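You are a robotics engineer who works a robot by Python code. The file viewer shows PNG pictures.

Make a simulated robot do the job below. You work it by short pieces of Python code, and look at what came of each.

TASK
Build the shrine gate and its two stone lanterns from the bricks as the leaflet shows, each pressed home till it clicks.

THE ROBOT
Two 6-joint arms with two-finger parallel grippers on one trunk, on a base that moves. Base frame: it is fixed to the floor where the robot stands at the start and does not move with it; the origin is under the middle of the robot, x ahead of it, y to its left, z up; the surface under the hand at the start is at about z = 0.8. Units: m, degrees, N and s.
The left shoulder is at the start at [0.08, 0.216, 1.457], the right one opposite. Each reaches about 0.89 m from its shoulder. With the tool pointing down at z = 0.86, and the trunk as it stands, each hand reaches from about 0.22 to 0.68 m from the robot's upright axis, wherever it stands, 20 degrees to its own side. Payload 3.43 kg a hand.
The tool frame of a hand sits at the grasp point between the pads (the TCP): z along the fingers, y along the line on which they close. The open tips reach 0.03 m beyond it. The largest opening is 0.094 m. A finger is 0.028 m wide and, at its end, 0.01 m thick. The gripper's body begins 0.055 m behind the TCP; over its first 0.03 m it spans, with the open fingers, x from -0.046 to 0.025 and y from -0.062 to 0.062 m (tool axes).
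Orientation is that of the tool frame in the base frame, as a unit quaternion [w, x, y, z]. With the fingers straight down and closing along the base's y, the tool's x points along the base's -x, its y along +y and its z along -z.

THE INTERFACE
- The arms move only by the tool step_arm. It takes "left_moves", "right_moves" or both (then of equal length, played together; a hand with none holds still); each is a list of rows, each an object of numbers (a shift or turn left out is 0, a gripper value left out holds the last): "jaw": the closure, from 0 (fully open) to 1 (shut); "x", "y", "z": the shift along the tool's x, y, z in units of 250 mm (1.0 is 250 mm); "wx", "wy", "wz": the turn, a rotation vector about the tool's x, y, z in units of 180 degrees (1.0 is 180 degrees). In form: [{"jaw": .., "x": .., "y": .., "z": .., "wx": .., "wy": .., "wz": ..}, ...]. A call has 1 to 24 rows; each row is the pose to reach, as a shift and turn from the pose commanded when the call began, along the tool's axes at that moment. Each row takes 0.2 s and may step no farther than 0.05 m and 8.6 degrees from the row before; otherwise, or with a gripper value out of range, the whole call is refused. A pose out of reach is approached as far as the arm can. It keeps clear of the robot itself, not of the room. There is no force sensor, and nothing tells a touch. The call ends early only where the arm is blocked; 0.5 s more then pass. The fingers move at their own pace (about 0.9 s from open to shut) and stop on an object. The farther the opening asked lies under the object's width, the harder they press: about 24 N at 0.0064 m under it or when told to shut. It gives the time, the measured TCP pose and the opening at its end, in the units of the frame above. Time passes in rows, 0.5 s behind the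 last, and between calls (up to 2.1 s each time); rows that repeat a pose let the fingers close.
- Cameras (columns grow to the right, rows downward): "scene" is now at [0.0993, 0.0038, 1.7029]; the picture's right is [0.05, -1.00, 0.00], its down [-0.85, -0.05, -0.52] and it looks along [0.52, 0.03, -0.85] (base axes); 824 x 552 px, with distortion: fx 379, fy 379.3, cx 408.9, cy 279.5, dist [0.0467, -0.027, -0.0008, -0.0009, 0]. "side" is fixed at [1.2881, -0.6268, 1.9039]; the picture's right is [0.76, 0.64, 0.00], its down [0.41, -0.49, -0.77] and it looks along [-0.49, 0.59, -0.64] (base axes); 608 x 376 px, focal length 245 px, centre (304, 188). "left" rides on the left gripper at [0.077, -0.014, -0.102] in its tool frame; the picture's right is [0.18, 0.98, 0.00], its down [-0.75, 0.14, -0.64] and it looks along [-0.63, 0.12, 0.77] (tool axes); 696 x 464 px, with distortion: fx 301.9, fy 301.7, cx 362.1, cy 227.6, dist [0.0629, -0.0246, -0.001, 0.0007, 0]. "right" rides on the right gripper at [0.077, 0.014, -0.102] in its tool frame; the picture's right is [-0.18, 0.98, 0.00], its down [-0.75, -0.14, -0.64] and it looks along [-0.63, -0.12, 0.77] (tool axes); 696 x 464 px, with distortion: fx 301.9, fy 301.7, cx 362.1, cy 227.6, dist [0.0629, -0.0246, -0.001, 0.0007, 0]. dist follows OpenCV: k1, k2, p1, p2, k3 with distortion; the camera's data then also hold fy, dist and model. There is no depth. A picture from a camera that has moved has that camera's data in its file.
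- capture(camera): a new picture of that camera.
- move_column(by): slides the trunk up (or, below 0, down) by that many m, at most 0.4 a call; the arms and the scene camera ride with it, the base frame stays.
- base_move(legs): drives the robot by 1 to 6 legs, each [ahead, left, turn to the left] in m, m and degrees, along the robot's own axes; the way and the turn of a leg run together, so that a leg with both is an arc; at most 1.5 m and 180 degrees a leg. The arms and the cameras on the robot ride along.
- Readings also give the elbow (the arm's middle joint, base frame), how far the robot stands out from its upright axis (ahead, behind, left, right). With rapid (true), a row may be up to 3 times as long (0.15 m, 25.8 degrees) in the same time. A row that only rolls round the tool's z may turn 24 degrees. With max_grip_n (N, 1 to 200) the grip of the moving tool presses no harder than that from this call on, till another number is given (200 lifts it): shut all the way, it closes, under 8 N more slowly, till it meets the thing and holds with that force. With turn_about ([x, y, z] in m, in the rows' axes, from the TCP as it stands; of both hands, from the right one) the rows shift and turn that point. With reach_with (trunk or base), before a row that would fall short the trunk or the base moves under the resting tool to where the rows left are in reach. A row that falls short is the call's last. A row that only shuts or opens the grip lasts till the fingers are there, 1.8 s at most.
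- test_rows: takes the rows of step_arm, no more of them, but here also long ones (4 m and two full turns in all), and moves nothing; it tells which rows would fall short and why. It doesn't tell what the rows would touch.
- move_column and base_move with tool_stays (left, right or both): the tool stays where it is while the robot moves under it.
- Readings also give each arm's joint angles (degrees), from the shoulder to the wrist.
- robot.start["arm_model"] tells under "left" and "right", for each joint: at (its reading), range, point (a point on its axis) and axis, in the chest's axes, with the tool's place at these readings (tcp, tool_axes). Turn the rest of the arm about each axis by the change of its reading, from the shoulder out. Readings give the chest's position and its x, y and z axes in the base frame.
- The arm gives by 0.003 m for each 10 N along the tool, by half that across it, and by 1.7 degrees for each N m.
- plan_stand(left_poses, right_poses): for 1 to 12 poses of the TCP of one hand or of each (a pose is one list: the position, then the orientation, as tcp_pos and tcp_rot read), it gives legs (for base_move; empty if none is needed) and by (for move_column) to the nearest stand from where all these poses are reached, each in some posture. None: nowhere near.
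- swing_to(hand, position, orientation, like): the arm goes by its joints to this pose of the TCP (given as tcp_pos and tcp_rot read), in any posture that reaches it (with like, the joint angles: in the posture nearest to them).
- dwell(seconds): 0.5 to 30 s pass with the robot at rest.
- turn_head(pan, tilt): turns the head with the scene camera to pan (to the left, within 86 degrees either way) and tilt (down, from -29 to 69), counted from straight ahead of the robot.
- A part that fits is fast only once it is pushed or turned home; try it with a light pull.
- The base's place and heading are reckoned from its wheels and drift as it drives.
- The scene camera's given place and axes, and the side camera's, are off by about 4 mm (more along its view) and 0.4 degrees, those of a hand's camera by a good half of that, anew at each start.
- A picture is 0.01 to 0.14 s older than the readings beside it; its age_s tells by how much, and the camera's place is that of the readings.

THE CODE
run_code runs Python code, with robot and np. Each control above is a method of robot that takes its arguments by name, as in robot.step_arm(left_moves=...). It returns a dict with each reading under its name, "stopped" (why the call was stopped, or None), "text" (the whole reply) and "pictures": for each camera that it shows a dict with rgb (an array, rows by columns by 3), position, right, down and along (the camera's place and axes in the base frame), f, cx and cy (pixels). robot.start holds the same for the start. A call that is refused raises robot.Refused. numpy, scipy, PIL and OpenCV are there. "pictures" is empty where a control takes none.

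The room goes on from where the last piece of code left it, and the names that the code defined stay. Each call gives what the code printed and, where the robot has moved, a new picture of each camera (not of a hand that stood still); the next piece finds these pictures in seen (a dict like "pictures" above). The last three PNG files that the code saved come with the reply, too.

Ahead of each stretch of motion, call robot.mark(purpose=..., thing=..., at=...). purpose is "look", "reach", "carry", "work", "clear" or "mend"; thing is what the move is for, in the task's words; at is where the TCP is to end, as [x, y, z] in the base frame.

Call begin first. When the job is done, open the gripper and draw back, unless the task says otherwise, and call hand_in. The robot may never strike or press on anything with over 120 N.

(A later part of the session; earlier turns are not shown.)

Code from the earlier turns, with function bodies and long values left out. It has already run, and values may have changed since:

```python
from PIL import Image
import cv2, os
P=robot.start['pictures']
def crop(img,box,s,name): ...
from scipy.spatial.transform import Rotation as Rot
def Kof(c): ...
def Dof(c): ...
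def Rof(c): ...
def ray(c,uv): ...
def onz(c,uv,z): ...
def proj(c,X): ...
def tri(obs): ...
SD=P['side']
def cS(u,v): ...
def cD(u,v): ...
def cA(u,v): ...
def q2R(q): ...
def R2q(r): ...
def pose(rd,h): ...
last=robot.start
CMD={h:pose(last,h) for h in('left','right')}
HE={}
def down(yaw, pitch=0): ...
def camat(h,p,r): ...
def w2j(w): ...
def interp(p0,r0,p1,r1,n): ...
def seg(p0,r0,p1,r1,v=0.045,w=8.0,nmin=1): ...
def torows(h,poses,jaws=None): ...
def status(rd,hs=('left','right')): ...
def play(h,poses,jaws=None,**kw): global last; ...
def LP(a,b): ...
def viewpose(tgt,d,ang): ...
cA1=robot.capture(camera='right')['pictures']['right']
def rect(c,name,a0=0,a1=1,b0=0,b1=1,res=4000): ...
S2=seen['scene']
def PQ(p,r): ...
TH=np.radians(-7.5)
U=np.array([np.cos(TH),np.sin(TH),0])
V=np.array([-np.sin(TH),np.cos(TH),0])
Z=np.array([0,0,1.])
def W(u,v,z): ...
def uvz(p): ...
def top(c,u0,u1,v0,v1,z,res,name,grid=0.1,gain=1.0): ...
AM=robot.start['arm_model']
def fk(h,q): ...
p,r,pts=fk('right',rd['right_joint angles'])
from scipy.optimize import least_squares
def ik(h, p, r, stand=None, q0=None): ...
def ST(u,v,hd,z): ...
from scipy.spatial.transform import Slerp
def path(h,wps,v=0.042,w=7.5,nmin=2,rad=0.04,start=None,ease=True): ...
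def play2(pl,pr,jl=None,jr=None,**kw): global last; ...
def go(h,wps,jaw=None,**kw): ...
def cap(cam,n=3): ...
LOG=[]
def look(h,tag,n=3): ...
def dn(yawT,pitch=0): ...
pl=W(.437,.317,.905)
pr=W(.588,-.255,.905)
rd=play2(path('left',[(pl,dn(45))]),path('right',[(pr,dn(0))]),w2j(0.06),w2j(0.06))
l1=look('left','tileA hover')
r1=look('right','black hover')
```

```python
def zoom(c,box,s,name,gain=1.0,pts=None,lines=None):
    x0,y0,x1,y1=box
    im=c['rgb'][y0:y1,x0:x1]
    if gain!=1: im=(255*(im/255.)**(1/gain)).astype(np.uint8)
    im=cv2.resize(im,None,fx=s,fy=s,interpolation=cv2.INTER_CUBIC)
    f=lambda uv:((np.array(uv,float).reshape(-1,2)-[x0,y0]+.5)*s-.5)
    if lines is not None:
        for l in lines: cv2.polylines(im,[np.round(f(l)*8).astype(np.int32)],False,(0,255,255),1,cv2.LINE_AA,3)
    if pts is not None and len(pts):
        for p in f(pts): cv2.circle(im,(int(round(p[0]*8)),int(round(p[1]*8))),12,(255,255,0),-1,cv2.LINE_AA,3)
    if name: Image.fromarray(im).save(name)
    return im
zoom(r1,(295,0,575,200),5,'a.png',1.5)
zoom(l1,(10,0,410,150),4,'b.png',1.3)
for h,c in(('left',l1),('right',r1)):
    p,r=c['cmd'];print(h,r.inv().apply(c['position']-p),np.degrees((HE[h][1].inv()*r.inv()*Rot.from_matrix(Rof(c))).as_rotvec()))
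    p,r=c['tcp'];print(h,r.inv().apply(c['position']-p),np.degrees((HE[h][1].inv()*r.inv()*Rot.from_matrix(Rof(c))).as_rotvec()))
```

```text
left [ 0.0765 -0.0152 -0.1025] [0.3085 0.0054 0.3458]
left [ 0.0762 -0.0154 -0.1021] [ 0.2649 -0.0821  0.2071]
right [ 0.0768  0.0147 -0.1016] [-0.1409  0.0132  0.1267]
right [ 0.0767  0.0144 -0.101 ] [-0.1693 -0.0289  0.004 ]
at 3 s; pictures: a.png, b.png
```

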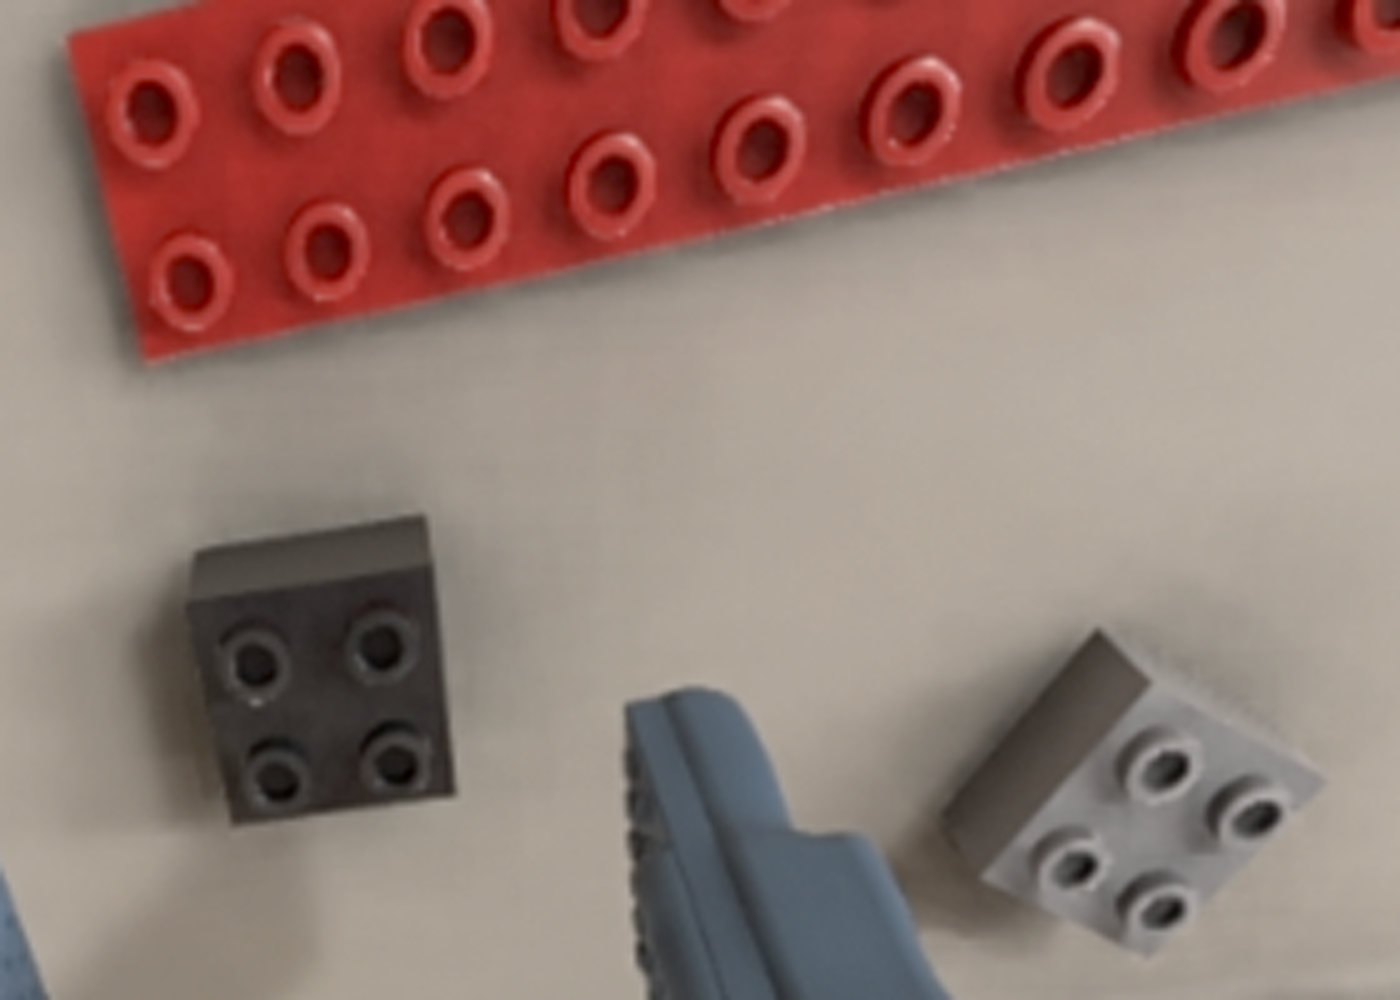

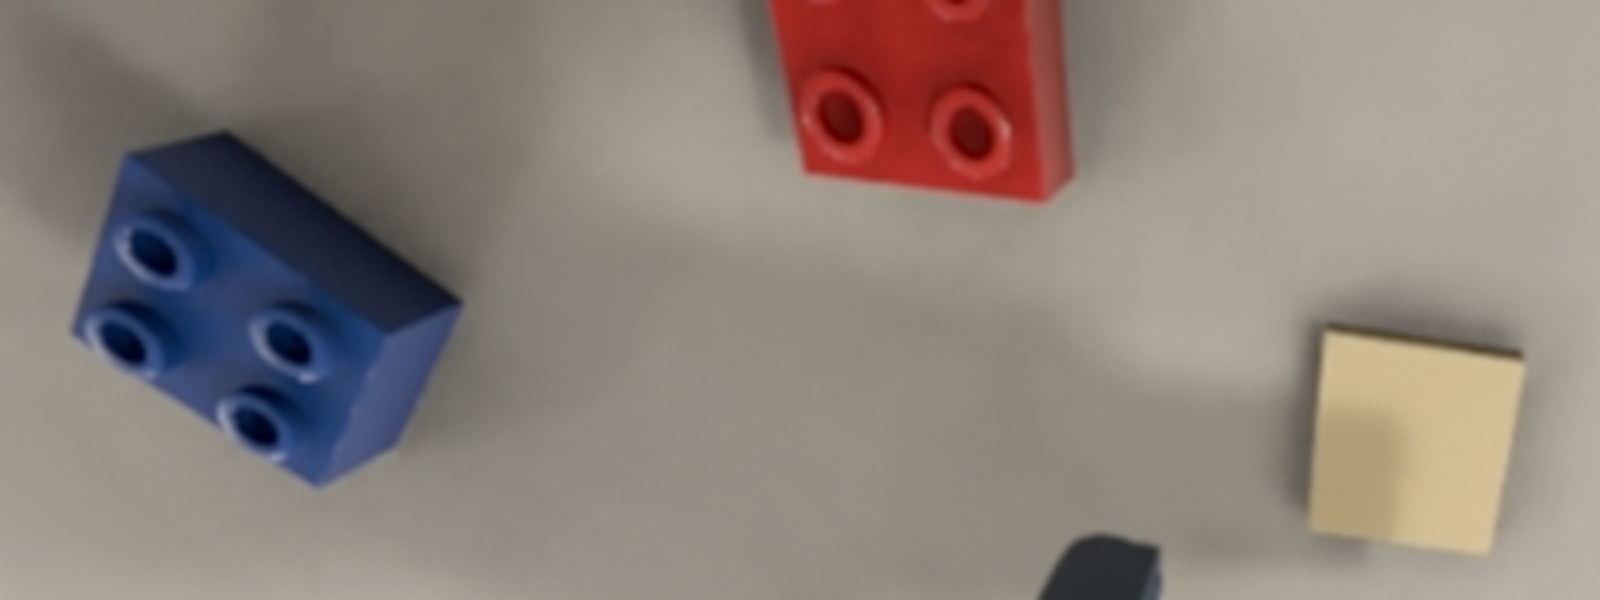

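```python
from scipy.ndimage import map_coordinates
DIM=dict(p=0.016,gap=0.0001,brick=0.0192,plate=0.0064,tile=0.0064,base=0.0064,slope=0.0192,ro=0.0047,ri=0.0027,sh=0.004)
class Part:
    def __init__(s,kind,nx,ny,pos,rot,name=''): s.kind,s.nx,s.ny,s.pos,s.rot,s.name=kind,nx,ny,np.array(pos,float),rot,name
    def copy(s): return Part(s.kind,s.nx,s.ny,s.pos.copy(),s.rot,s.name)
    def half(s,D=DIM): return s.nx*D['p']/2-D['gap'],s.ny*D['p']/2-D['gap'],D[s.kind]
    def studs(s,D=DIM):
        if s.kind=='tile': return np.zeros((0,3))
        g=[((i-(s.nx-1)/2)*D['p'],(j-(s.ny-1)/2)*D['p'],D[s.kind]) for i in range(s.nx) for j in range(s.ny)]
        if s.kind=='slope': g=[x for x in g if x[1]>0]   # high side at +y
        return np.array(g)
    def w(s,X): return s.rot.apply(X)+s.pos
    def verts(s,D=DIM):
        a,b,h=s.half(D)
        if s.kind=='slope':
            lo=D.get('lip',0.0035);prof=[(-b,0),(b,0),(b,h),(0,h),(-b,lo)]
        else: prof=[(-b,0),(b,0),(b,h),(-b,h)]
        return a,prof
    def planes(s,D=DIM):
        a,prof=s.verts(D);N=[(1,0,0),(-1,0,0)];d=[a,a]
        for k in range(len(prof)):
            p0=np.array(prof[k]);p1=np.array(prof[(k+1)%len(prof)]);t=p1-p0;n=np.array([t[1],-t[0]])/np.linalg.norm(t)
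            N.append((0,n[0],n[1]));d.append(n@p0)
        return np.array(N,float),np.array(d)
    def samples(s,D=DIM,nc=12):
        a,prof=s.verts(D);E=[];m=len(prof)
        for k in range(m):
            p0=prof[k];p1=prof[(k+1)%m]
            E.append(((-a,*p0),(a,*p0),6*s.nx,p0[1]==0))
            for x in(-a,a): E.append(((x,*p0),(x,*p1),6*s.ny if abs(p0[0]-p1[0])>1e-6 else (6 if abs(p0[1]-p1[1])>0.012 else 2),p0[1]==0 and p1[1]==0))
        X=[];T=[];K=[]
        for A,B,n,bot in E:
            A=np.array(A);B=np.array(B);t=(np.arange(n)+1)/(n+1)
            X.append(A+(B-A)*t[:,None]);T.append(np.tile((B-A)/np.linalg.norm(B-A),(n,1)));K+=[1 if bot else 0]*n
        an=np.arange(nc)/nc*2*np.pi;cs=np.c_[np.cos(an),np.sin(an),0*an];tg=np.c_[-np.sin(an),np.cos(an),0*an]
        for c in s.studs(D):
            for r,k in((D['ri'],2),(D['ro'],3)):
                X.append(c+[0,0,D['sh']]+cs*r);T.append(tg);K+=[k]*nc
        return np.vstack(X),np.vstack(T),np.array(K)
def hit_convex(N,d,o,X,eps=0.0004):
    D_=X-o;Ln=np.linalg.norm(D_,axis=1);D_=D_/Ln[:,None]
    den=D_@N.T;num=d-N@o
    with np.errstate(divide='ignore',invalid='ignore'): t=num/den
    t0=np.where(den<0,t,-np.inf).max(1);t1=np.where(den>0,t,np.inf).min(1)
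    return (t0<t1)&(t0<Ln-eps)&(t1>0)&(np.minimum(t1,Ln)-t0>eps)
def hit_part(pt,o,X,grow=0.0,studs=True):
    ri=pt.rot.inv();ol=ri.apply(o-pt.pos);Xl=ri.apply(X-pt.pos)
    N,d=pt.planes();m=hit_convex(N,d+grow,ol,Xl)
    st=pt.studs()
    if studs and len(st):
        for zz in(0.25,0.6,1.0):
            z=st[0,2]+DIM['sh']*zz;t=(z-ol[2])/(Xl[:,2]-ol[2]);Q=ol+(Xl-ol)*t[:,None]
            dd=np.linalg.norm(Q[:,None,:2]-st[None,:,:2],axis=2).min(1)
            m|=(dd<DIM['ro']+0.0006)&(Xl[:,2]<z-0.0005)
    return m
def boxplanes(lo,hi): return np.vstack([np.eye(3),-np.eye(3)]),np.r_[hi,-np.array(lo)]
HT={'left':np.array([0.077,-0.014,-0.102]),'right':np.array([0.077,0.014,-0.102])}
def toolof(c):
    h=c['hand'];r=Rot.from_matrix(Rof(c))*HE[h][1].inv();return c['position']-r.apply(HE[h][0]),r
def hit_hand(c,X,g=0.0012):
    p,r=toolof(c);ol=r.inv().apply(c['position']-p);Xl=r.inv().apply(X-p);w=c['w']/2;m=np.zeros(len(X),bool)
    for sg in(1,-1):
        for lo,hi in[((-.015-g,w-g,-.06),(.015+g,w+.011+g,.030+g)),((-.015-g,w-g,-.06),(.015+g,w+.018+g,.008+g))]:
            lo=np.array(lo);hi=np.array(hi)
            if sg<0: lo[1],hi[1]=-hi[1],-lo[1]
            m|=hit_convex(*boxplanes(lo,hi),ol,Xl,eps=1e-5)
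    m|=hit_convex(*boxplanes((-.046,-.075,-.1),(.025,.075,-.053)),ol,Xl)
    return m
def prep(c):
    if 'F' not in c:
        f=(c['rgb'].astype(np.float32)/255+0.02)**0.6
        c['F']=cv2.GaussianBlur(f,(0,0),0.5)
    return c['F']
def measure(c,pt,rng=3.0,others=(),kinds=(0,1,2,3),thr=0.012):
    X,T,K=pt.samples();Xw=pt.w(X);Tw=pt.rot.apply(T);o=np.array(c['position'])
    ok=np.isin(K,kinds)&(((Xw-o)@c['along'])>0.02)
    ok&=~hit_part(pt,o,Xw,-0.0001)
    for q in others: ok&=~hit_part(q,o,Xw,0.0004 if getattr(q,'loose',1) else -0.0001)
    if 'hand' in c: ok&=~hit_hand(c,Xw)
    Yc=(Xw-o)@Rof(c);ok&=np.hypot(Yc[:,0],Yc[:,1])<1.5*Yc[:,2]
    idx=np.where(ok)[0]
    if len(idx)==0: return None
    uv=proj(c,Xw[idx]);t=proj(c,Xw[idx]+Tw[idx]*1e-4)-uv;t/=np.linalg.norm(t,axis=1,keepdims=True)+1e-12;n=np.c_[-t[:,1],t[:,0]]
    H,W_=c['rgb'].shape[:2];ins=(uv[:,0]>3)&(uv[:,0]<W_-4)&(uv[:,1]>3)&(uv[:,1]<H-4)
    idx,uv,n,t=idx[ins],uv[ins],n[ins],t[ins]
    if len(idx)==0: return None
    F=prep(c);s=np.arange(-rng-.5,rng+.501,.25);pr=0
    for off in(-.6,0,.6):
        Q=uv[:,None]+n[:,None]*s[None,:,None]+t[:,None]*off
        pr=pr+np.stack([map_coordinates(F[...,k],[Q[...,1],Q[...,0]],order=1,mode='nearest') for k in range(3)],-1)/3
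    dg=pr[:,4:]-pr[:,:-4];g=np.linalg.norm(dg,axis=2);sm=s[2:-2]
    # inner rims: dark inside
    inn=K[idx]==2
    if inn.any():
        cen=Xw[idx]+np.cross(pt.rot.apply([0,0,1.]),Tw[idx])*1e-3;sg=np.sign(((uv-proj(c,cen))*n).sum(1))
        g[inn]=np.maximum(dg[inn].sum(2)*sg[inn,None],0)/np.sqrt(3)
    pk=np.zeros_like(g,bool);pk[:,1:-1]=(g[:,1:-1]>=g[:,:-2])&(g[:,1:-1]>g[:,2:])
    sc=np.where(pk,g*np.exp(-.5*(sm/(rng*.8))**2),0);k=sc.argmax(1);ar=np.arange(len(k));good=(sc[ar,k]>0)&(g[ar,k]>thr)
    k=np.clip(k,1,len(sm)-2);a,b,d=g[ar,k-1],g[ar,k],g[ar,k+1];so=sm[k]+.25*np.clip(.5*(a-d)/(a-2*b+d-1e-9),-1,1)
    return dict(idx=idx[good],q=(uv+n*so[:,None])[good],n=n[good],w=np.clip(b[good]/0.06,0.2,1),K=K[idx][good])
def resid(c,pt,m,D=DIM,X=None):
    if X is None: X=pt.samples(D)[0]
    return ((proj(c,pt.w(X[m['idx']]))-m['q'])*m['n']).sum(1)*m['w']
def moved(pt,d):
    q=pt.copy();q.pos=pt.pos+d[:3]*1e-3;q.rot=Rot.from_rotvec(np.radians(d[3:]))*pt.rot;return q
def fit(cs,pt,dof=(0,1,5),rngs=(5,3,2,1.5),others=(),kinds=(0,1,2,3),prior=None,verbose=True):
    if isinstance(cs,dict): cs=[cs]
    X=pt.samples()[0];dof=list(dof);p0=pt;x=np.zeros(len(dof))
    def mk(x): d=np.zeros(6);d[dof]=x;return moved(p0,d)
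    for rg in rngs:
        ms=[(c,measure(c,pt,rg,others,kinds)) for c in cs];ms=[(c,m) for c,m in ms if m is not None]
        def f(x):
            q=mk(x);r=np.concatenate([resid(c,q,m,X=X) for c,m in ms]);fs=max(0.3,rg/5)
            r=np.sign(r)*fs*np.sqrt(np.log1p((r/fs)**2))
            return r if prior is None else np.r_[r,x/np.array(prior)*0.6]
        o=least_squares(f,x,diff_step=None,x_scale=1.0,max_nfev=30);x=o.x;pt=mk(x)
    r=np.concatenate([resid(c,pt,m,X=X) for c,m in ms])
    if verbose: print('fit',pt.name,'uvz',uvz(pt.pos),'yawT %.2f'%yawT(pt.rot),'d',x.round(2),'n',len(r),'mad %.2f'%np.median(abs(r)))
    return pt
def yawT(r): x=r.as_matrix()[:,0];return (np.degrees(np.arctan2(x[1],x[0]))+7.5+180)%360-180
def Rz(yT): return Rot.from_euler('z',yT-7.5,degrees=True)
def show(c,parts,name,box=None,s=None,gain=1.4,others=()):
    pts=[]
    for pt in parts:
        X,T,K=pt.samples(nc=8);Xw=pt.w(X);ok=~hit_part(pt,c['position'],Xw,-0.0001)&(K!=3)
        for q in list(parts)+list(others):
            if q is not pt: ok&=~hit_part(q,c['position'],Xw,-0.0001)
        if 'hand' in c: ok&=~hit_hand(c,Xw)
        if ok.any(): pts.append(proj(c,Xw[ok]))
    pts=np.vstack(pts);H,W_=c['rgb'].shape[:2]
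    if box is None:
        lo=np.clip(pts.min(0)-20,0,None).astype(int);hi=np.minimum(pts.max(0)+20,[W_,H]).astype(int);box=(lo[0],lo[1],hi[0],hi[1])
    if s is None: s=min(8,1100/(box[2]-box[0]),700/(box[3]-box[1]))
    return zoom(c,box,s,name,gain,pts)
def fromc(c,kind,corners,z,nx=2,ny=2,name=''):
    Q=onz(c,corners,z);cen=Q.mean(0);e=Q[1]-Q[0]+Q[2]-Q[3];cen[2]=z-DIM[kind]
    print(name,'sides',np.linalg.norm(Q-np.roll(Q,1,0),axis=1))
    return Part(kind,nx,ny,cen,Rot.from_euler('z',np.arctan2(e[1],e[0])),name)
za=lambda pts:[(295+(x+.5)/5-.5,(y+.5)/5-.5) for x,y in pts]
zb=lambda pts:[(10+(x+.5)/4-.5,(y+.5)/4-.5) for x,y in pts]
blk=fromc(r1,'brick',za([(187,603),(232,826),(456,797),(432,565)]),.8192,name='blk')
gB=fromc(r1,'brick',za([(1150,678),(982,880),(1146,956),(1328,778)]),.8192,name='gB')
tA=fromc(l1,'tile',zb([(1324,333),(1310,530),(1490,553),(1524,362)]),.8064,name='tA')
blue=fromc(l1,'brick',zb([(127,157),(71,332),(318,488),(385,335)]),.8192,name='blue')
q=onz(r1,za([(68,38),(145,367)]),.8064);print(uvz(q))
rp=Part('plate',2,10,q.mean(0)+V*.08-Z*.0064,Rz(0),'rp')
ALL=(0,1,2,5)
blk=fit(r1,blk,ALL);gB=fit(r1,gB,ALL);rp=fit(r1,rp,ALL);tA=fit(l1,tA,ALL);blue=fit(l1,blue,ALL)
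show(r1,[blk,gB,rp],'a.png');show(l1,[tA,blue],'b.png');
```

```text
blk sides [0.0305 0.0308 0.0309 0.0311]
gB sides [0.0313 0.0316 0.0297 0.0309]
tA sides [0.0312 0.0309 0.0311 0.0309]
blue sides [0.0306 0.0304 0.031  0.0308]
[[ 0.5217 -0.2708  0.8064]
 [ 0.5531 -0.2712  0.8064]]
fit blk uvz [ 0.5946 -0.257   0.7954] yawT -2.24 d [ 1.88 -0.59 -4.59  0.35] n 168 mad 0.20
fit gB uvz [ 0.6344 -0.1483  0.7965] yawT -36.77 d [ 2.87  1.72 -3.49 -0.8 ] n 154 mad 0.16
fit rp uvz [ 0.5369 -0.1915  0.7983] yawT 0.37 d [-0.55 -0.38 -1.7   0.37] n 341 mad 0.28
fit tA uvz [0.4324 0.3104 0.7974] yawT 47.47 d [ 0.68  0.59 -2.6  -0.8 ] n 66 mad 0.15
fit blue uvz [0.5628 0.1985 0.7956] yawT 10.47 d [ 3.92 -1.8  -4.37  0.14] n 172 mad 0.23
at 3 s; pictures: a.png, b.png
```

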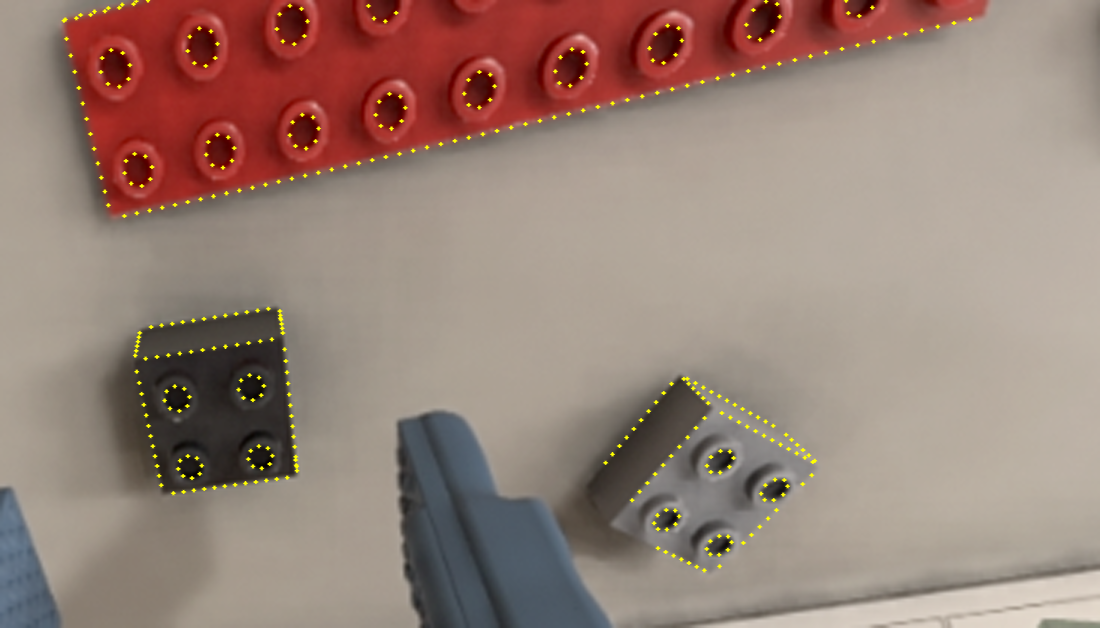

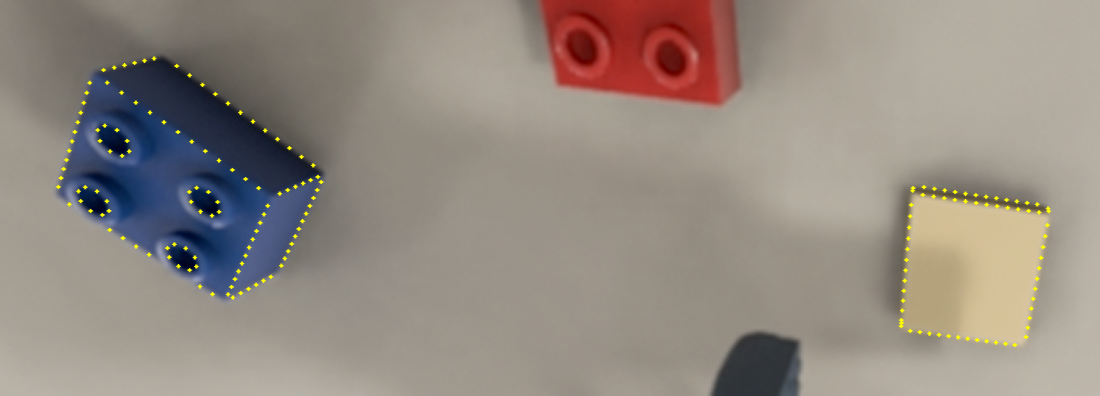

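```python
L0=dict(P['left']);L0.update(hand='left',w=0.094);R0c=dict(P['right']);R0c.update(hand='right',w=0.094)
def corr(c,d):
    # d: camera-frame shift (mm), camera-frame turn (deg)
    e=dict(c);M=Rof(c);e['position']=c['position']+M@d[:3]*1e-3;M=M@Rot.from_rotvec(np.radians(d[3:])).as_matrix()
    e['right'],e['down'],e['along']=M.T;return e
def seedat(c,kind,uv,yT,z=0.798,nx=2,ny=2,name=''):
    p=onz(c,uv,z+DIM[kind])[0];p[2]=z;return Part(kind,nx,ny,p,Rz(yT),name)
def search(c,pt,R_=0.004,dy=6,others=(),ystep=3,step=0.0015):
    """coarse search on edge strength"""
    F=prep(c);gx=cv2.Sobel(F,-1,1,0)/8;gy=cv2.Sobel(F,-1,0,1)/8
    best=(-1,None);X,T,K=pt.samples(nc=8)
    for a in np.arange(-dy,dy+.1,ystep):
        q=moved(pt,np.array([0,0,0,0,0,a]));Xw=q.w(X);ok=~hit_part(q,c['position'],Xw,-1e-4)&(K!=3)
        if 'hand' in c: ok&=~hit_hand(c,Xw)
        for o_ in others: ok&=~hit_part(o_,c['position'],Xw)
        Xw=Xw[ok];uv=proj(c,Xw);t=proj(c,Xw+q.rot.apply(T[ok])*1e-4)-uv;t/=np.linalg.norm(t,axis=1,keepdims=True);n=np.c_[-t[:,1],t[:,0]]
        Jx=(proj(c,Xw+[1e-3,0,0])-uv)*1e3;Jy=(proj(c,Xw+[0,1e-3,0])-uv)*1e3
        g=np.arange(-R_,R_+1e-6,step);dx,dy_=[x.ravel() for x in np.meshgrid(g,g)]
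        Q=(uv[None]+dx[:,None,None]*Jx+dy_[:,None,None]*Jy).astype(np.float32)
        G=cv2.remap(gx,Q[...,0],Q[...,1],cv2.INTER_LINEAR)*n[None,:,:1]+cv2.remap(gy,Q[...,0],Q[...,1],cv2.INTER_LINEAR)*n[None,:,1:]
        sc=np.sqrt(np.minimum(np.linalg.norm(G,axis=2),0.08)).mean(1);k=sc.argmax()
        if sc[k]>best[0]: best=(sc[k],moved(q,np.array([dx[k]*1e3,dy_[k]*1e3,0,0,0,0])))
    return best[1]
def find(c,pt,R_=0.006,dy=9,others=(),dof=(0,1,5),**kw):
    return fit(c,search(c,pt,R_,dy,others,step=0.0008),dof,rngs=(2.5,2,1.5),others=others,**kw)
dA=find(R0c,seedat(R0c,'plate',(331,97),30,name='dA'),dy=45)
gA=find(R0c,seedat(R0c,'brick',(498,100),-15,name='gA'),dy=45)
rC=find(l1,Part('brick',2,2,W(.457,.237,.797),Rz(45),'rC'),0.01,dy=20)
rB=find(L0,seedat(L0,'brick',(330,122),0,name='rB'),dy=45)
rA=find(L0,seedat(L0,'brick',(400,167),0,name='rA'),dy=45)
views={'R0':(R0c,[blk,gB,rp,dA,gA,blue]),'r1':(r1,[blk,gB,rp,dA]),'L0':(L0,[tA,blue,gA,rC,rB,rA]),'l1':(l1,[tA,blue,rC])}
loc={}
for k,(c,ps) in views.items():
    loc[k]=[find(c,p,0.005,3,dof=(0,1,5)) for p in ps]
show(R0c,loc['R0'],'a.png');show(L0,loc['L0'],'b.png');
```

```text
fit dA uvz [ 0.5604 -0.0648  0.798 ] yawT 28.85 d [ 0.31 -0.14 -1.15] n 172 mad 0.21
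fit gA uvz [0.5722 0.0928 0.798 ] yawT -16.63 d [ 0.38  0.46 -1.63] n 173 mad 0.17
fit rC uvz [0.4549 0.2297 0.797 ] yawT 50.15 d [-0.21  0.59 -1.85] n 89 mad 0.50
fit rB uvz [0.5267 0.3266 0.798 ] yawT -5.35 d [-0.25 -0.23  0.65] n 183 mad 0.26
fit rA uvz [0.5525 0.4126 0.798 ] yawT 0.29 d [-0.13  0.08  0.29] n 173 mad 0.41
fit blk uvz [ 0.5946 -0.2601  0.7954] yawT -2.07 d [-0.17  0.38  0.17] n 180 mad 0.26
fit gB uvz [ 0.6342 -0.1511  0.7965] yawT -36.57 d [ 0.41 -0.15  0.2 ] n 55 mad 0.13
fit rp uvz [ 0.537  -0.1926  0.7983] yawT 0.12 d [ 0.2  -0.15 -0.25] n 682 mad 0.23
fit dA uvz [ 0.5604 -0.0648  0.798 ] yawT 28.85 d [ 0.2  0.2 -0. ] n 172 mad 0.21
fit gA uvz [0.5722 0.0928 0.798 ] yawT -16.62 d [0.2 0.2 0. ] n 173 mad 0.17
fit blue uvz [0.5618 0.2027 0.7956] yawT 9.79 d [ 0.58 -0.3  -0.67] n 176 mad 0.23
fit blk uvz [ 0.5946 -0.257   0.7954] yawT -2.24 d [0.2 0.2 0. ] n 168 mad 0.20
fit gB uvz [ 0.6344 -0.1483  0.7965] yawT -36.77 d [-0.6  0.2  0. ] n 154 mad 0.16
fit rp uvz [ 0.5369 -0.1915  0.7983] yawT 0.37 d [ 0.2  0.2 -0. ] n 341 mad 0.28
fit dA uvz [ 0.5615 -0.0666  0.798 ] yawT 28.23 d [-1.38 -0.11  2.39] n 32 mad 0.30
fit tA uvz [0.4323 0.3115 0.7974] yawT 47.53 d [ 0.17 -0.23  0.06] n 25 mad 0.04
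fit blue uvz [0.5617 0.1996 0.7956] yawT 10.69 d [ 0.1  -0.16  0.22] n 171 mad 0.31
fit gA uvz [0.5726 0.0925 0.798 ] yawT -15.85 d [-0.24  0.61  0.78] n 168 mad 0.22
fit rC uvz [0.4541 0.2306 0.797 ] yawT 50.55 d [-0.49  0.48  0.4 ] n 48 mad 0.24
fit rB uvz [0.5267 0.3266 0.798 ] yawT -5.30 d [ 0.2  -0.59  0.05] n 183 mad 0.24
fit rA uvz [0.5524 0.4126 0.798 ] yawT 0.48 d [ 0.12 -0.55  0.19] n 173 mad 0.37
fit tA uvz [0.4324 0.3104 0.7974] yawT 47.48 d [0.2  0.2  0.01] n 66 mad 0.15
fit blue uvz [0.5628 0.1985 0.7956] yawT 10.48 d [0.2  0.2  0.01] n 172 mad 0.23
fit rC uvz [0.4549 0.2297 0.797 ] yawT 50.15 d [-0.6  0.2 -0. ] n 89 mad 0.51
at 3 s; pictures: a.png, b.png
```

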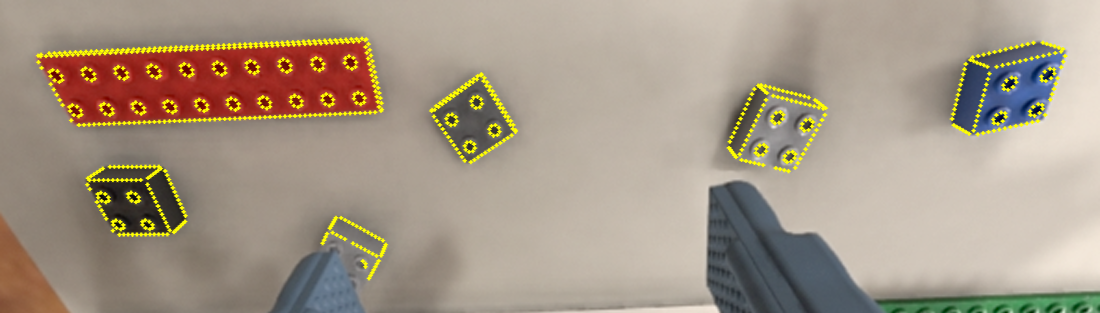

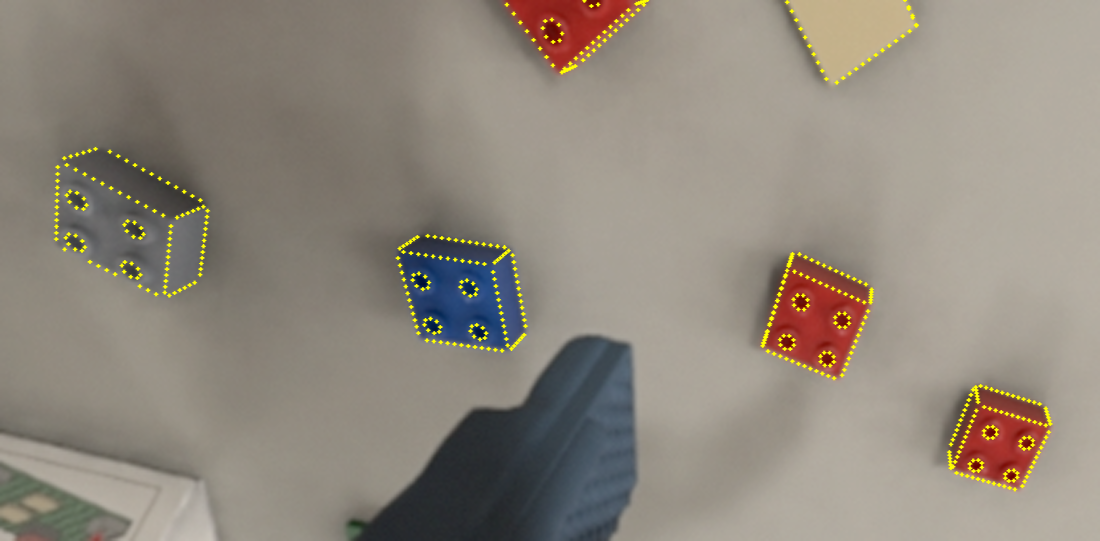

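```python
def bundle(views,loc,dimk,iters=3,pcam=(2,2,2,.25,.25,.25),pview=(.25,.25,.25,.04,.04,.04),c0=None):
    names=[];base={}
    for k in loc:
        for p in loc[k]:
            if p.name not in base: names.append(p.name);base[p.name]=p
    vk=list(views);nv=len(vk);nd=len(dimk)
    def unpack(x):
        D=dict(DIM0);
        for i,k in enumerate(dimk): D[k]=DIM0[k]+x[i]*1e-3
        D['tile']=D['plate'] if 'tile' not in dimk else D['tile']
        zt=0.798+x[nd]*1e-3;cc={'left':x[nd+1:nd+7],'right':x[nd+7:nd+13]};o=nd+13
        cams={k:corr(corr(views[k][0],cc[views[k][0]['hand']]),x[o+6*i:o+6*i+6]) for i,k in enumerate(vk)};o+=6*nv
        ps={}
        for i,n in enumerate(names):
            d=x[o+3*i:o+3*i+3];q=moved(base[n],np.array([d[0],d[1],0,0,0,d[2]]));q.pos[2]=zt;ps[n]=q
        return D,zt,cc,cams,ps
    DIM0=dict(DIM);x=np.zeros(nd+13+6*nv+3*len(names))
    ms=[(k,p.name,measure(views[k][0],p,1.5)) for k in loc for p in loc[k]]
    for it in range(iters):
        def f(x):
            D,zt,cc,cams,ps=unpack(x);Xs={}
            for n,q in ps.items():
                if (q.kind,q.nx,q.ny) not in Xs: Xs[(q.kind,q.nx,q.ny)]=q.samples(D)[0]
            r=np.concatenate([resid(cams[k],ps[n],m,X=Xs[(ps[n].kind,ps[n].nx,ps[n].ny)]) for k,n,m in ms if m is not None]);fs=.4
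            r=np.sign(r)*fs*np.sqrt(np.log1p((r/fs)**2))
            return np.r_[r/0.6,x[nd+1:nd+13]/np.tile(pcam,2),x[nd+13:nd+13+6*nv]/np.tile(pview,nv)]
        o=least_squares(f,x,max_nfev=15);x=o.x;D,zt,cc,cams,ps=unpack(x);DIM.update(D)
        ms=[(k,n,measure(cams[k],ps[n],1.5)) for k,n,m in ms]
    sd=np.sqrt(np.diag(np.linalg.inv(o.jac.T@o.jac)))
    print({k:round(v*1000,2) for k,v in D.items()},'zt',zt,'\nsd',sd[:nd+13].round(2),'\n',cc,'\nviews',x[nd+13:nd+13+6*nv].reshape(-1,6).round(2),'mad',np.median(abs(o.fun))*.6)
    return D,zt,cc,cams,ps
import time;t0=time.time()
D,zt,cc,cams,ps=bundle(views,loc,['p','gap','brick','plate','ro','ri','sh']);print(time.time()-t0)
```

```text
{'p': np.float64(15.95), 'gap': np.float64(0.4), 'brick': np.float64(18.65), 'plate': np.float64(5.87), 'tile': np.float64(5.87), 'base': 6.4, 'slope': 19.2, 'ro': np.float64(4.7), 'ri': np.float64(2.67), 'sh': np.float64(4.42)} zt 0.7996460601115938 
sd [0.03 0.02 0.12 0.16 0.02 0.02 0.07 1.5  0.75 1.13 1.19 0.13 0.12 0.1  0.93 1.24 1.28 0.11 0.07 0.09] 
 {'left': array([-1.8703,  1.4954,  1.3628, -0.1064, -0.1665,  0.3154]), 'right': array([ 0.1105,  1.2924,  0.9465, -0.0039,  0.0129, -0.0657])} 
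views [[ 0.07 -0.13  0.05  0.01  0.   -0.01]
 [-0.07  0.15 -0.04 -0.01 -0.    0.01]
 [-0.07 -0.07  0.    0.01  0.01 -0.  ]
 [ 0.04  0.09  0.02 -0.01 -0.02  0.01]] mad 0.18942471092109148
7.480450630187988
at 3 s; pictures: none, as the robot has not moved
```

```python
def tipgrid(c,d=np.zeros(6)):
    p,r=toolof(c);w=c['w']/2;ls=[]
    for sg in(1,-1):
        X=np.array([(.014,sg*w,0),(.014,sg*w,.03),(-.014,sg*w,.03),(-.014,sg*w,0)]);ls.append(proj(corr(c,d),r.apply(X)+p))
        X=np.array([(.014,sg*w,.03),(.014,sg*(w+.01),.03)]);ls.append(proj(corr(c,d),r.apply(X)+p))
    return ls
for c,nm in((l1,'a.png'),(r1,'b.png')):
    zoom(c,(235,120,495,280),6,nm,1.7,lines=tipgrid(c))
zoom(R0c,(200,115,540,280),4.5,'c.png',1.7,lines=tipgrid(R0c));
```

```text
at 3 s; pictures: a.png, b.png, c.png
```

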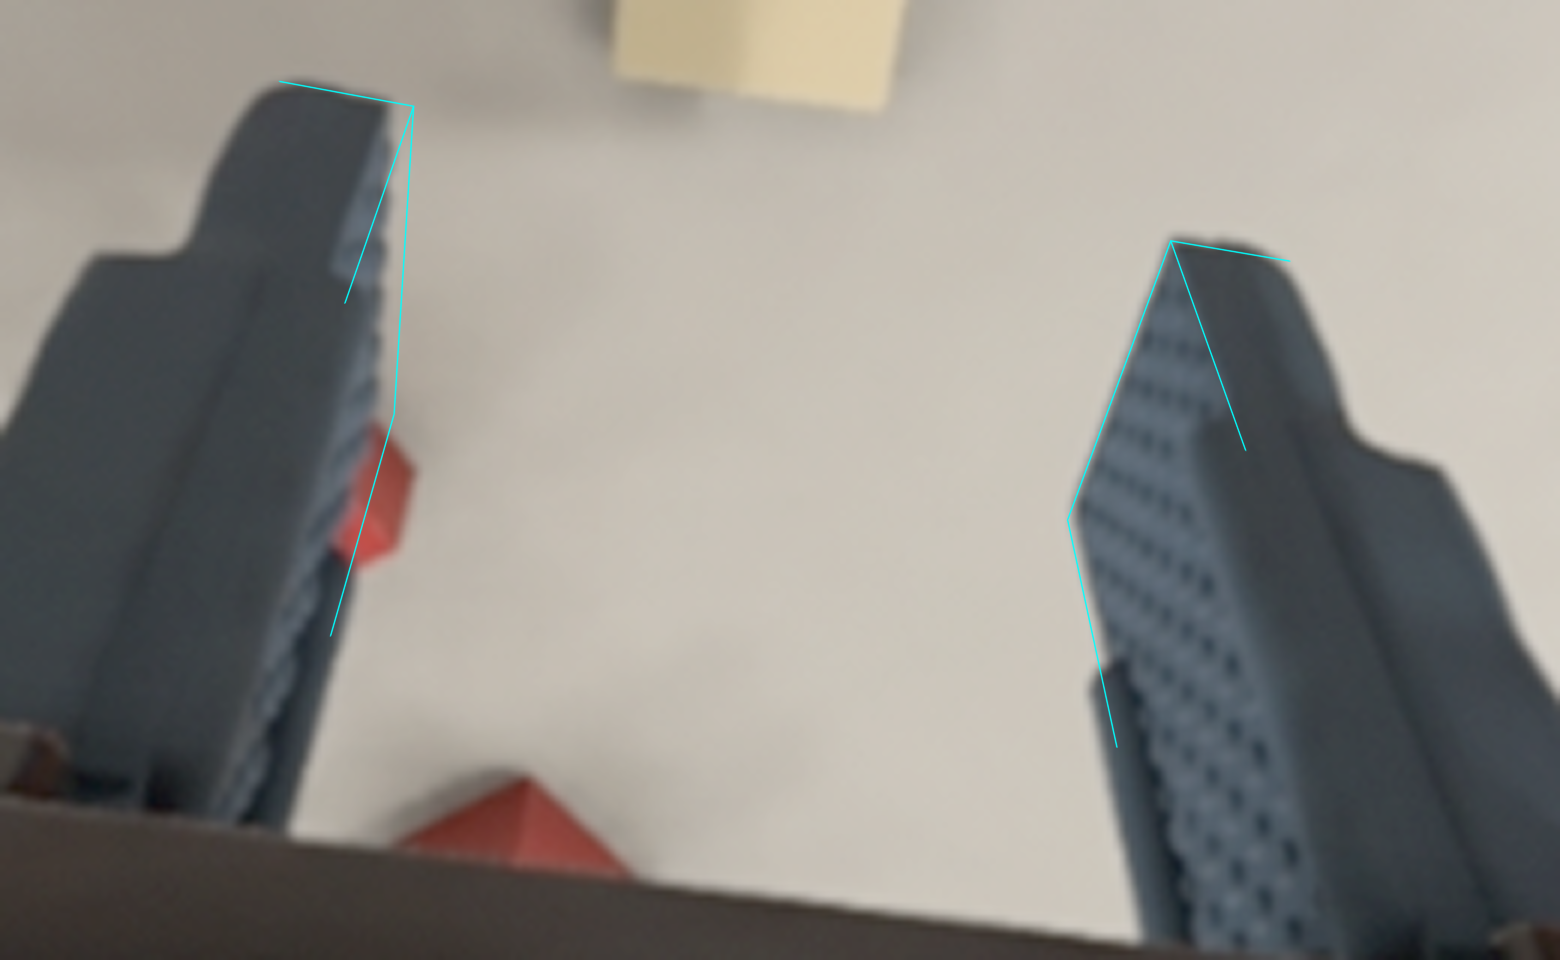

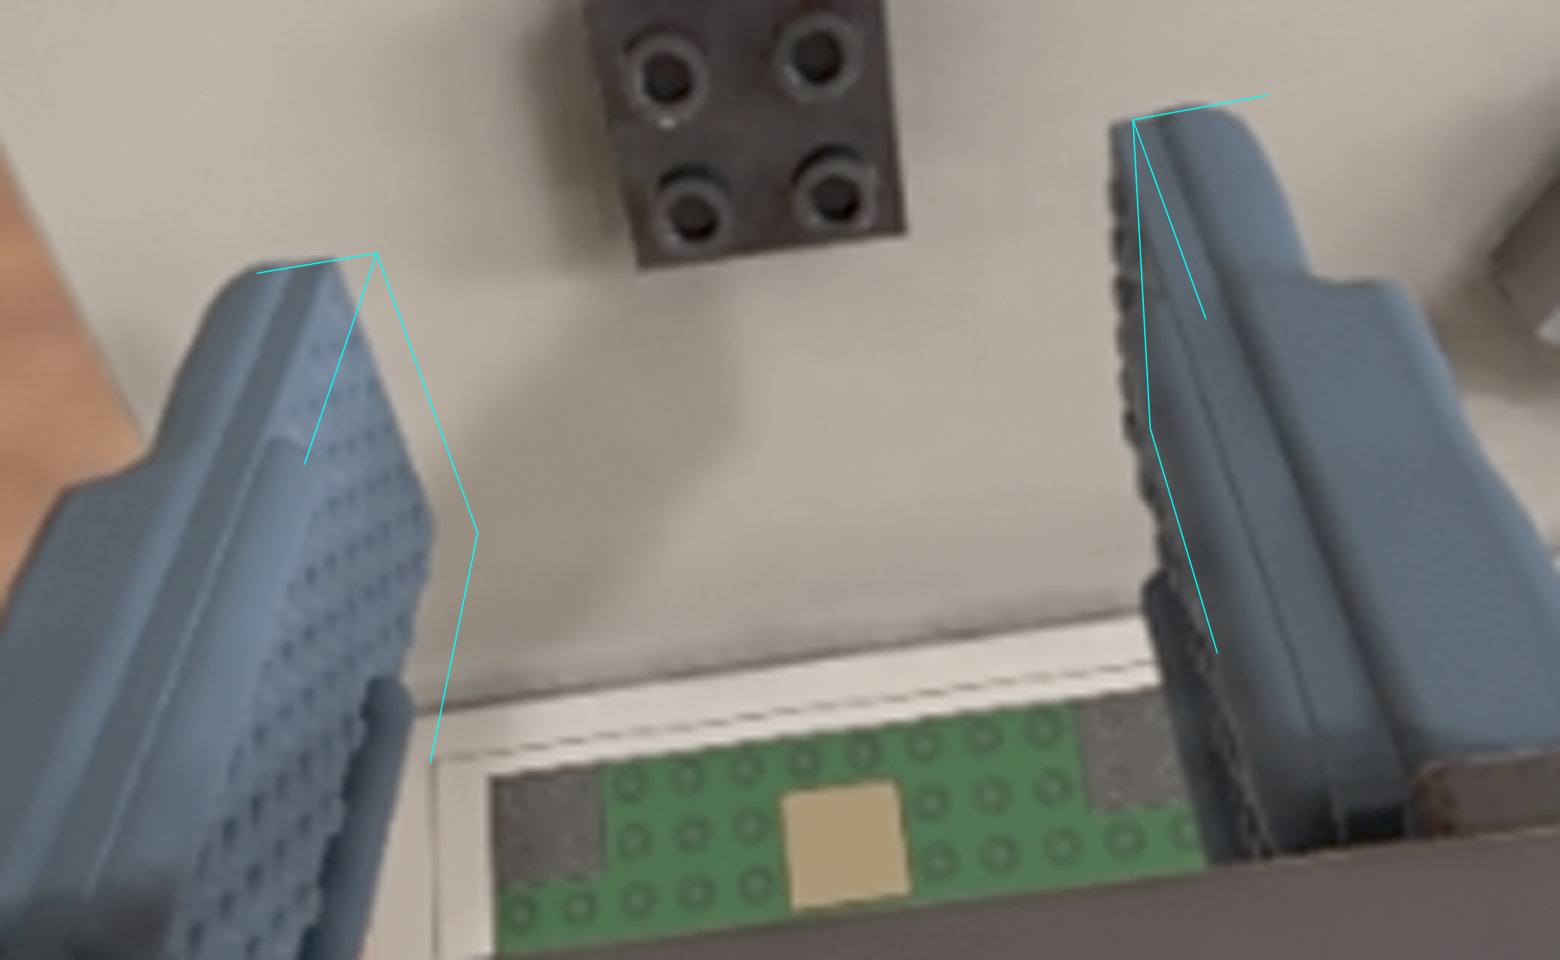

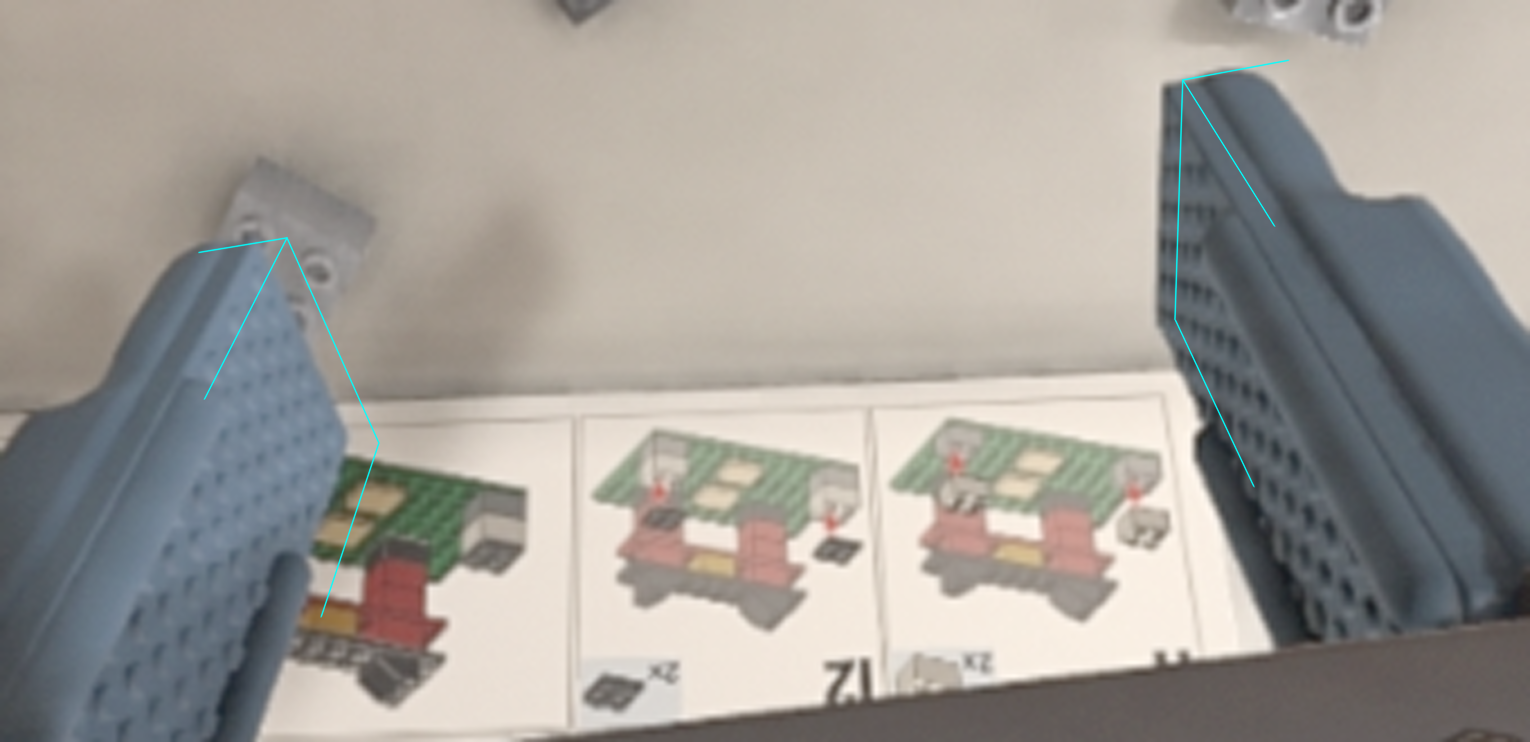

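```python
PAIRS={'left':[(pose(robot.start,'left'),P['left']),(l1['tcp'],l1)],'right':[(pose(robot.start,'right'),P['right']),(r1['tcp'],r1),(( np.array([0.6205,-0.2031,0.9559]),rA if False else None),None)][:2]}
def he0():
    # the given mounts are mirror images of each other
    ts=[];rs=[];Mi=np.diag([1,-1,1.]);Mc=np.diag([-1,1,1.])
    for h in PAIRS:
        for (p,r),c in PAIRS[h]:
            t=r.inv().apply(c['position']-p);M=r.inv().as_matrix()@Rof(c)
            if h=='left': t=Mi@t;M=Mi@M@Mc
            ts.append(t);rs.append(Rot.from_matrix(M))
    t=np.mean(ts,0);r=Rot.concatenate(rs).mean();print('he0',t,np.std(ts,0),r.as_matrix().T.round(4).tolist(),len(ts))
    return t,r
t,r=he0()
t=np.array([0.0767,0.0142,-0.1020])
def setHE(t,r):
    HE['right']=(t,r);HE['left']=(t*[1,-1,1],Rot.from_matrix(np.diag([1,-1,1.])@r.as_matrix()@np.diag([-1,1,1.])))
setHE(t,r)
DIM.update(p=0.016,gap=0.0003,brick=0.0192,plate=0.0064,tile=0.0064,sh=0.0045,ro=0.0047,ri=0.0027)
zz=lambda b,s,x,y:(b[0]+(x+.5)/s-.5,b[1]+(y+.5)/s-.5)
TIPS={'left':[(0.060,-1,1,zz((235,120),6,388,101)),(0.060,1,1,zz((235,120),6,1172,239)),(0.060,1,-1,zz((235,120),6,1073,515)),(0.094,-1,1,zz((0,0),3,783,390)),(0.094,1,1,zz((0,0),3,1394,496)),(0.094,1,-1,zz((0,0),3,1335,630)),(0.094,-1,-1,zz((0,0),3,790,545))],
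 'right':[(0.060,-1,1,zz((235,120),6,336,259)),(0.060,-1,-1,zz((235,120),6,435,525)),(0.060,1,1,zz((235,120),6,1110,125)),(0.060,1,-1,zz((235,120),6,1125,425)),(0.094,-1,1,zz((200,115),4.5,254,241)),(0.094,-1,-1,zz((200,115),4.5,347,438)),(0.094,1,1,zz((200,115),4.5,1162,87)),(0.094,1,-1,zz((200,115),4.5,1158,322))]}
def tipres(h,d,dw):
    c=corr(camat(h,np.zeros(3),Rot.identity()),d)
    X=np.array([(.014*sx,sy*(w+dw)/2,.03) for w,sy,sx,_ in TIPS[h]]);return (proj(c,X)-np.array([t[3] for t in TIPS[h]])).ravel()
def bundle2(views,loc,dimk,iters=2,pcam=(2,2,2,.25,.25,.25),pview=(.2,.2,.2,.04,.04,.04)):
    names=[];base={}
    for k in loc:
        for p in loc[k]:
            if p.name not in base: names.append(p.name);base[p.name]=p
    vk=list(views);nv=len(vk);nd=len(dimk);DIM0=dict(DIM)
    def unpack(x):
        D=dict(DIM0)
        for i,k in enumerate(dimk): D[k]=DIM0[k]+x[i]*1e-3
        zt=0.798+x[nd]*1e-3;cc={'left':x[nd+1:nd+7],'right':x[nd+7:nd+13]};o=nd+13
        cams={k:corr(corr(views[k][0],cc[views[k][0]['hand']]),x[o+6*i:o+6*i+6]) for i,k in enumerate(vk)};o+=6*nv
        ps={}
        for i,n in enumerate(names):
            d=x[o+3*i:o+3*i+3];q=moved(base[n],np.array([d[0],d[1],0,0,0,d[2]]));q.pos[2]=zt;ps[n]=q
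        return D,zt,cc,cams,ps
    x=np.zeros(nd+14+6*nv+3*len(names))
    ms=[(k,p.name,measure(views[k][0],p,1.5)) for k in loc for p in loc[k]]
    for it in range(iters):
        def f(x):
            D,zt,cc,cams,ps=unpack(x);Xs={}
            for n,q in ps.items():
                if (q.kind,q.nx,q.ny) not in Xs: Xs[(q.kind,q.nx,q.ny)]=q.samples(D)[0]
            r=np.concatenate([resid(cams[k],ps[n],m,X=Xs[(ps[n].kind,ps[n].nx,ps[n].ny)]) for k,n,m in ms if m is not None]);fs=.4
            r=np.sign(r)*fs*np.sqrt(np.log1p((r/fs)**2))
            return np.r_[r/0.6,x[nd+1:nd+13]/np.tile(pcam,2),x[nd+13:nd+13+6*nv]/np.tile(pview,nv),tipres('left',cc['left'],x[-1]*1e-3)/.6,tipres('right',cc['right'],x[-1]*1e-3)/.6]
        o=least_squares(f,x,max_nfev=15);x=o.x;D,zt,cc,cams,ps=unpack(x);DIM.update(D)
        ms=[(k,n,measure(cams[k],ps[n],1.5)) for k,n,m in ms]
    sd=np.sqrt(np.diag(np.linalg.inv(o.jac.T@o.jac)))
    print({k:round(float(v)*1000,2) for k,v in D.items()},'zt',zt,'dw',x[-1],'\nsd',sd[:nd+13].round(2),'\n',cc,'\nviews',x[nd+13:nd+13+6*nv].reshape(-1,6).round(2),'mad',np.median(abs(o.fun))*.6)
    print(tipres('left',cc['left'],x[-1]*1e-3).round(1),tipres('right',cc['right'],x[-1]*1e-3).round(1))
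    return D,zt,cc,cams,ps
D,ZT,CC,cams,ps=bundle2(views,loc,['gap','brick','plate','tile','sh'])
for n,q in ps.items(): print(n,uvz(q.pos),round(yawT(q.rot),1))
```

```text
he0 [ 0.0761  0.0144 -0.1019] [0.0004 0.0008 0.0007] [[-0.1843, 0.9829, 0.0001], [-0.7543, -0.1413, -0.6412], [-0.6302, -0.1183, 0.7674]] 4
{'p': 16.0, 'gap': 0.44, 'brick': 18.69, 'plate': 5.6, 'tile': 7.06, 'base': 6.4, 'slope': 19.2, 'ro': 4.7, 'ri': 2.7, 'sh': 4.44} zt 0.7997746658409478 dw 2.1137919853834584 
sd [0.02 0.12 0.17 0.42 0.07 0.59 0.26 0.32 0.56 0.11 0.08 0.06 0.17 0.3  0.58 0.1  0.05 0.05] 
 {'left': array([ 0.1724,  1.9522,  0.8628,  0.0337, -0.0347,  0.2213]), 'right': array([ 1.9204,  0.1753, -0.3738, -0.1116,  0.0305, -0.1704])} 
views [[ 0.18 -0.22  0.12  0.02  0.    0.01]
 [-0.34  0.34 -0.02 -0.03 -0.03  0.  ]
 [-0.15 -0.25 -0.13  0.06 -0.02  0.02]
 [ 0.14  0.36  0.22 -0.06  0.02 -0.  ]] mad 0.19384497619680185
[ 0.3 -0.3  0.6 -0.7  0.   0.3  0.1 -0.6  0.1 -0.8 -1.   0.5 -0.2  1.4] [-0.7 -0.5  0.2  1.3 -0.  -0.5  0.6  0.5  0.3 -0.4  0.6  0.9  0.1 -0.9 -0.4 -0.5]
blk [ 0.594  -0.2554  0.7998] -2.1
gB [ 0.6335 -0.1481  0.7998] -36.8
rp [ 0.5376 -0.1904  0.7998] 0.3
dA [ 0.5605 -0.0628  0.7998] 29.1
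gA [0.5717 0.0941 0.7998] -16.3
blue [0.5603 0.2015 0.7998] 10.3
tA [0.433  0.3122 0.7998] 47.4
rC [0.4549 0.2322 0.7998] 50.1
rB [0.5271 0.3269 0.7998] -5.9
rA [0.553  0.4126 0.7998] -0.2
at 3 s; pictures: none, as the robot has not moved
```

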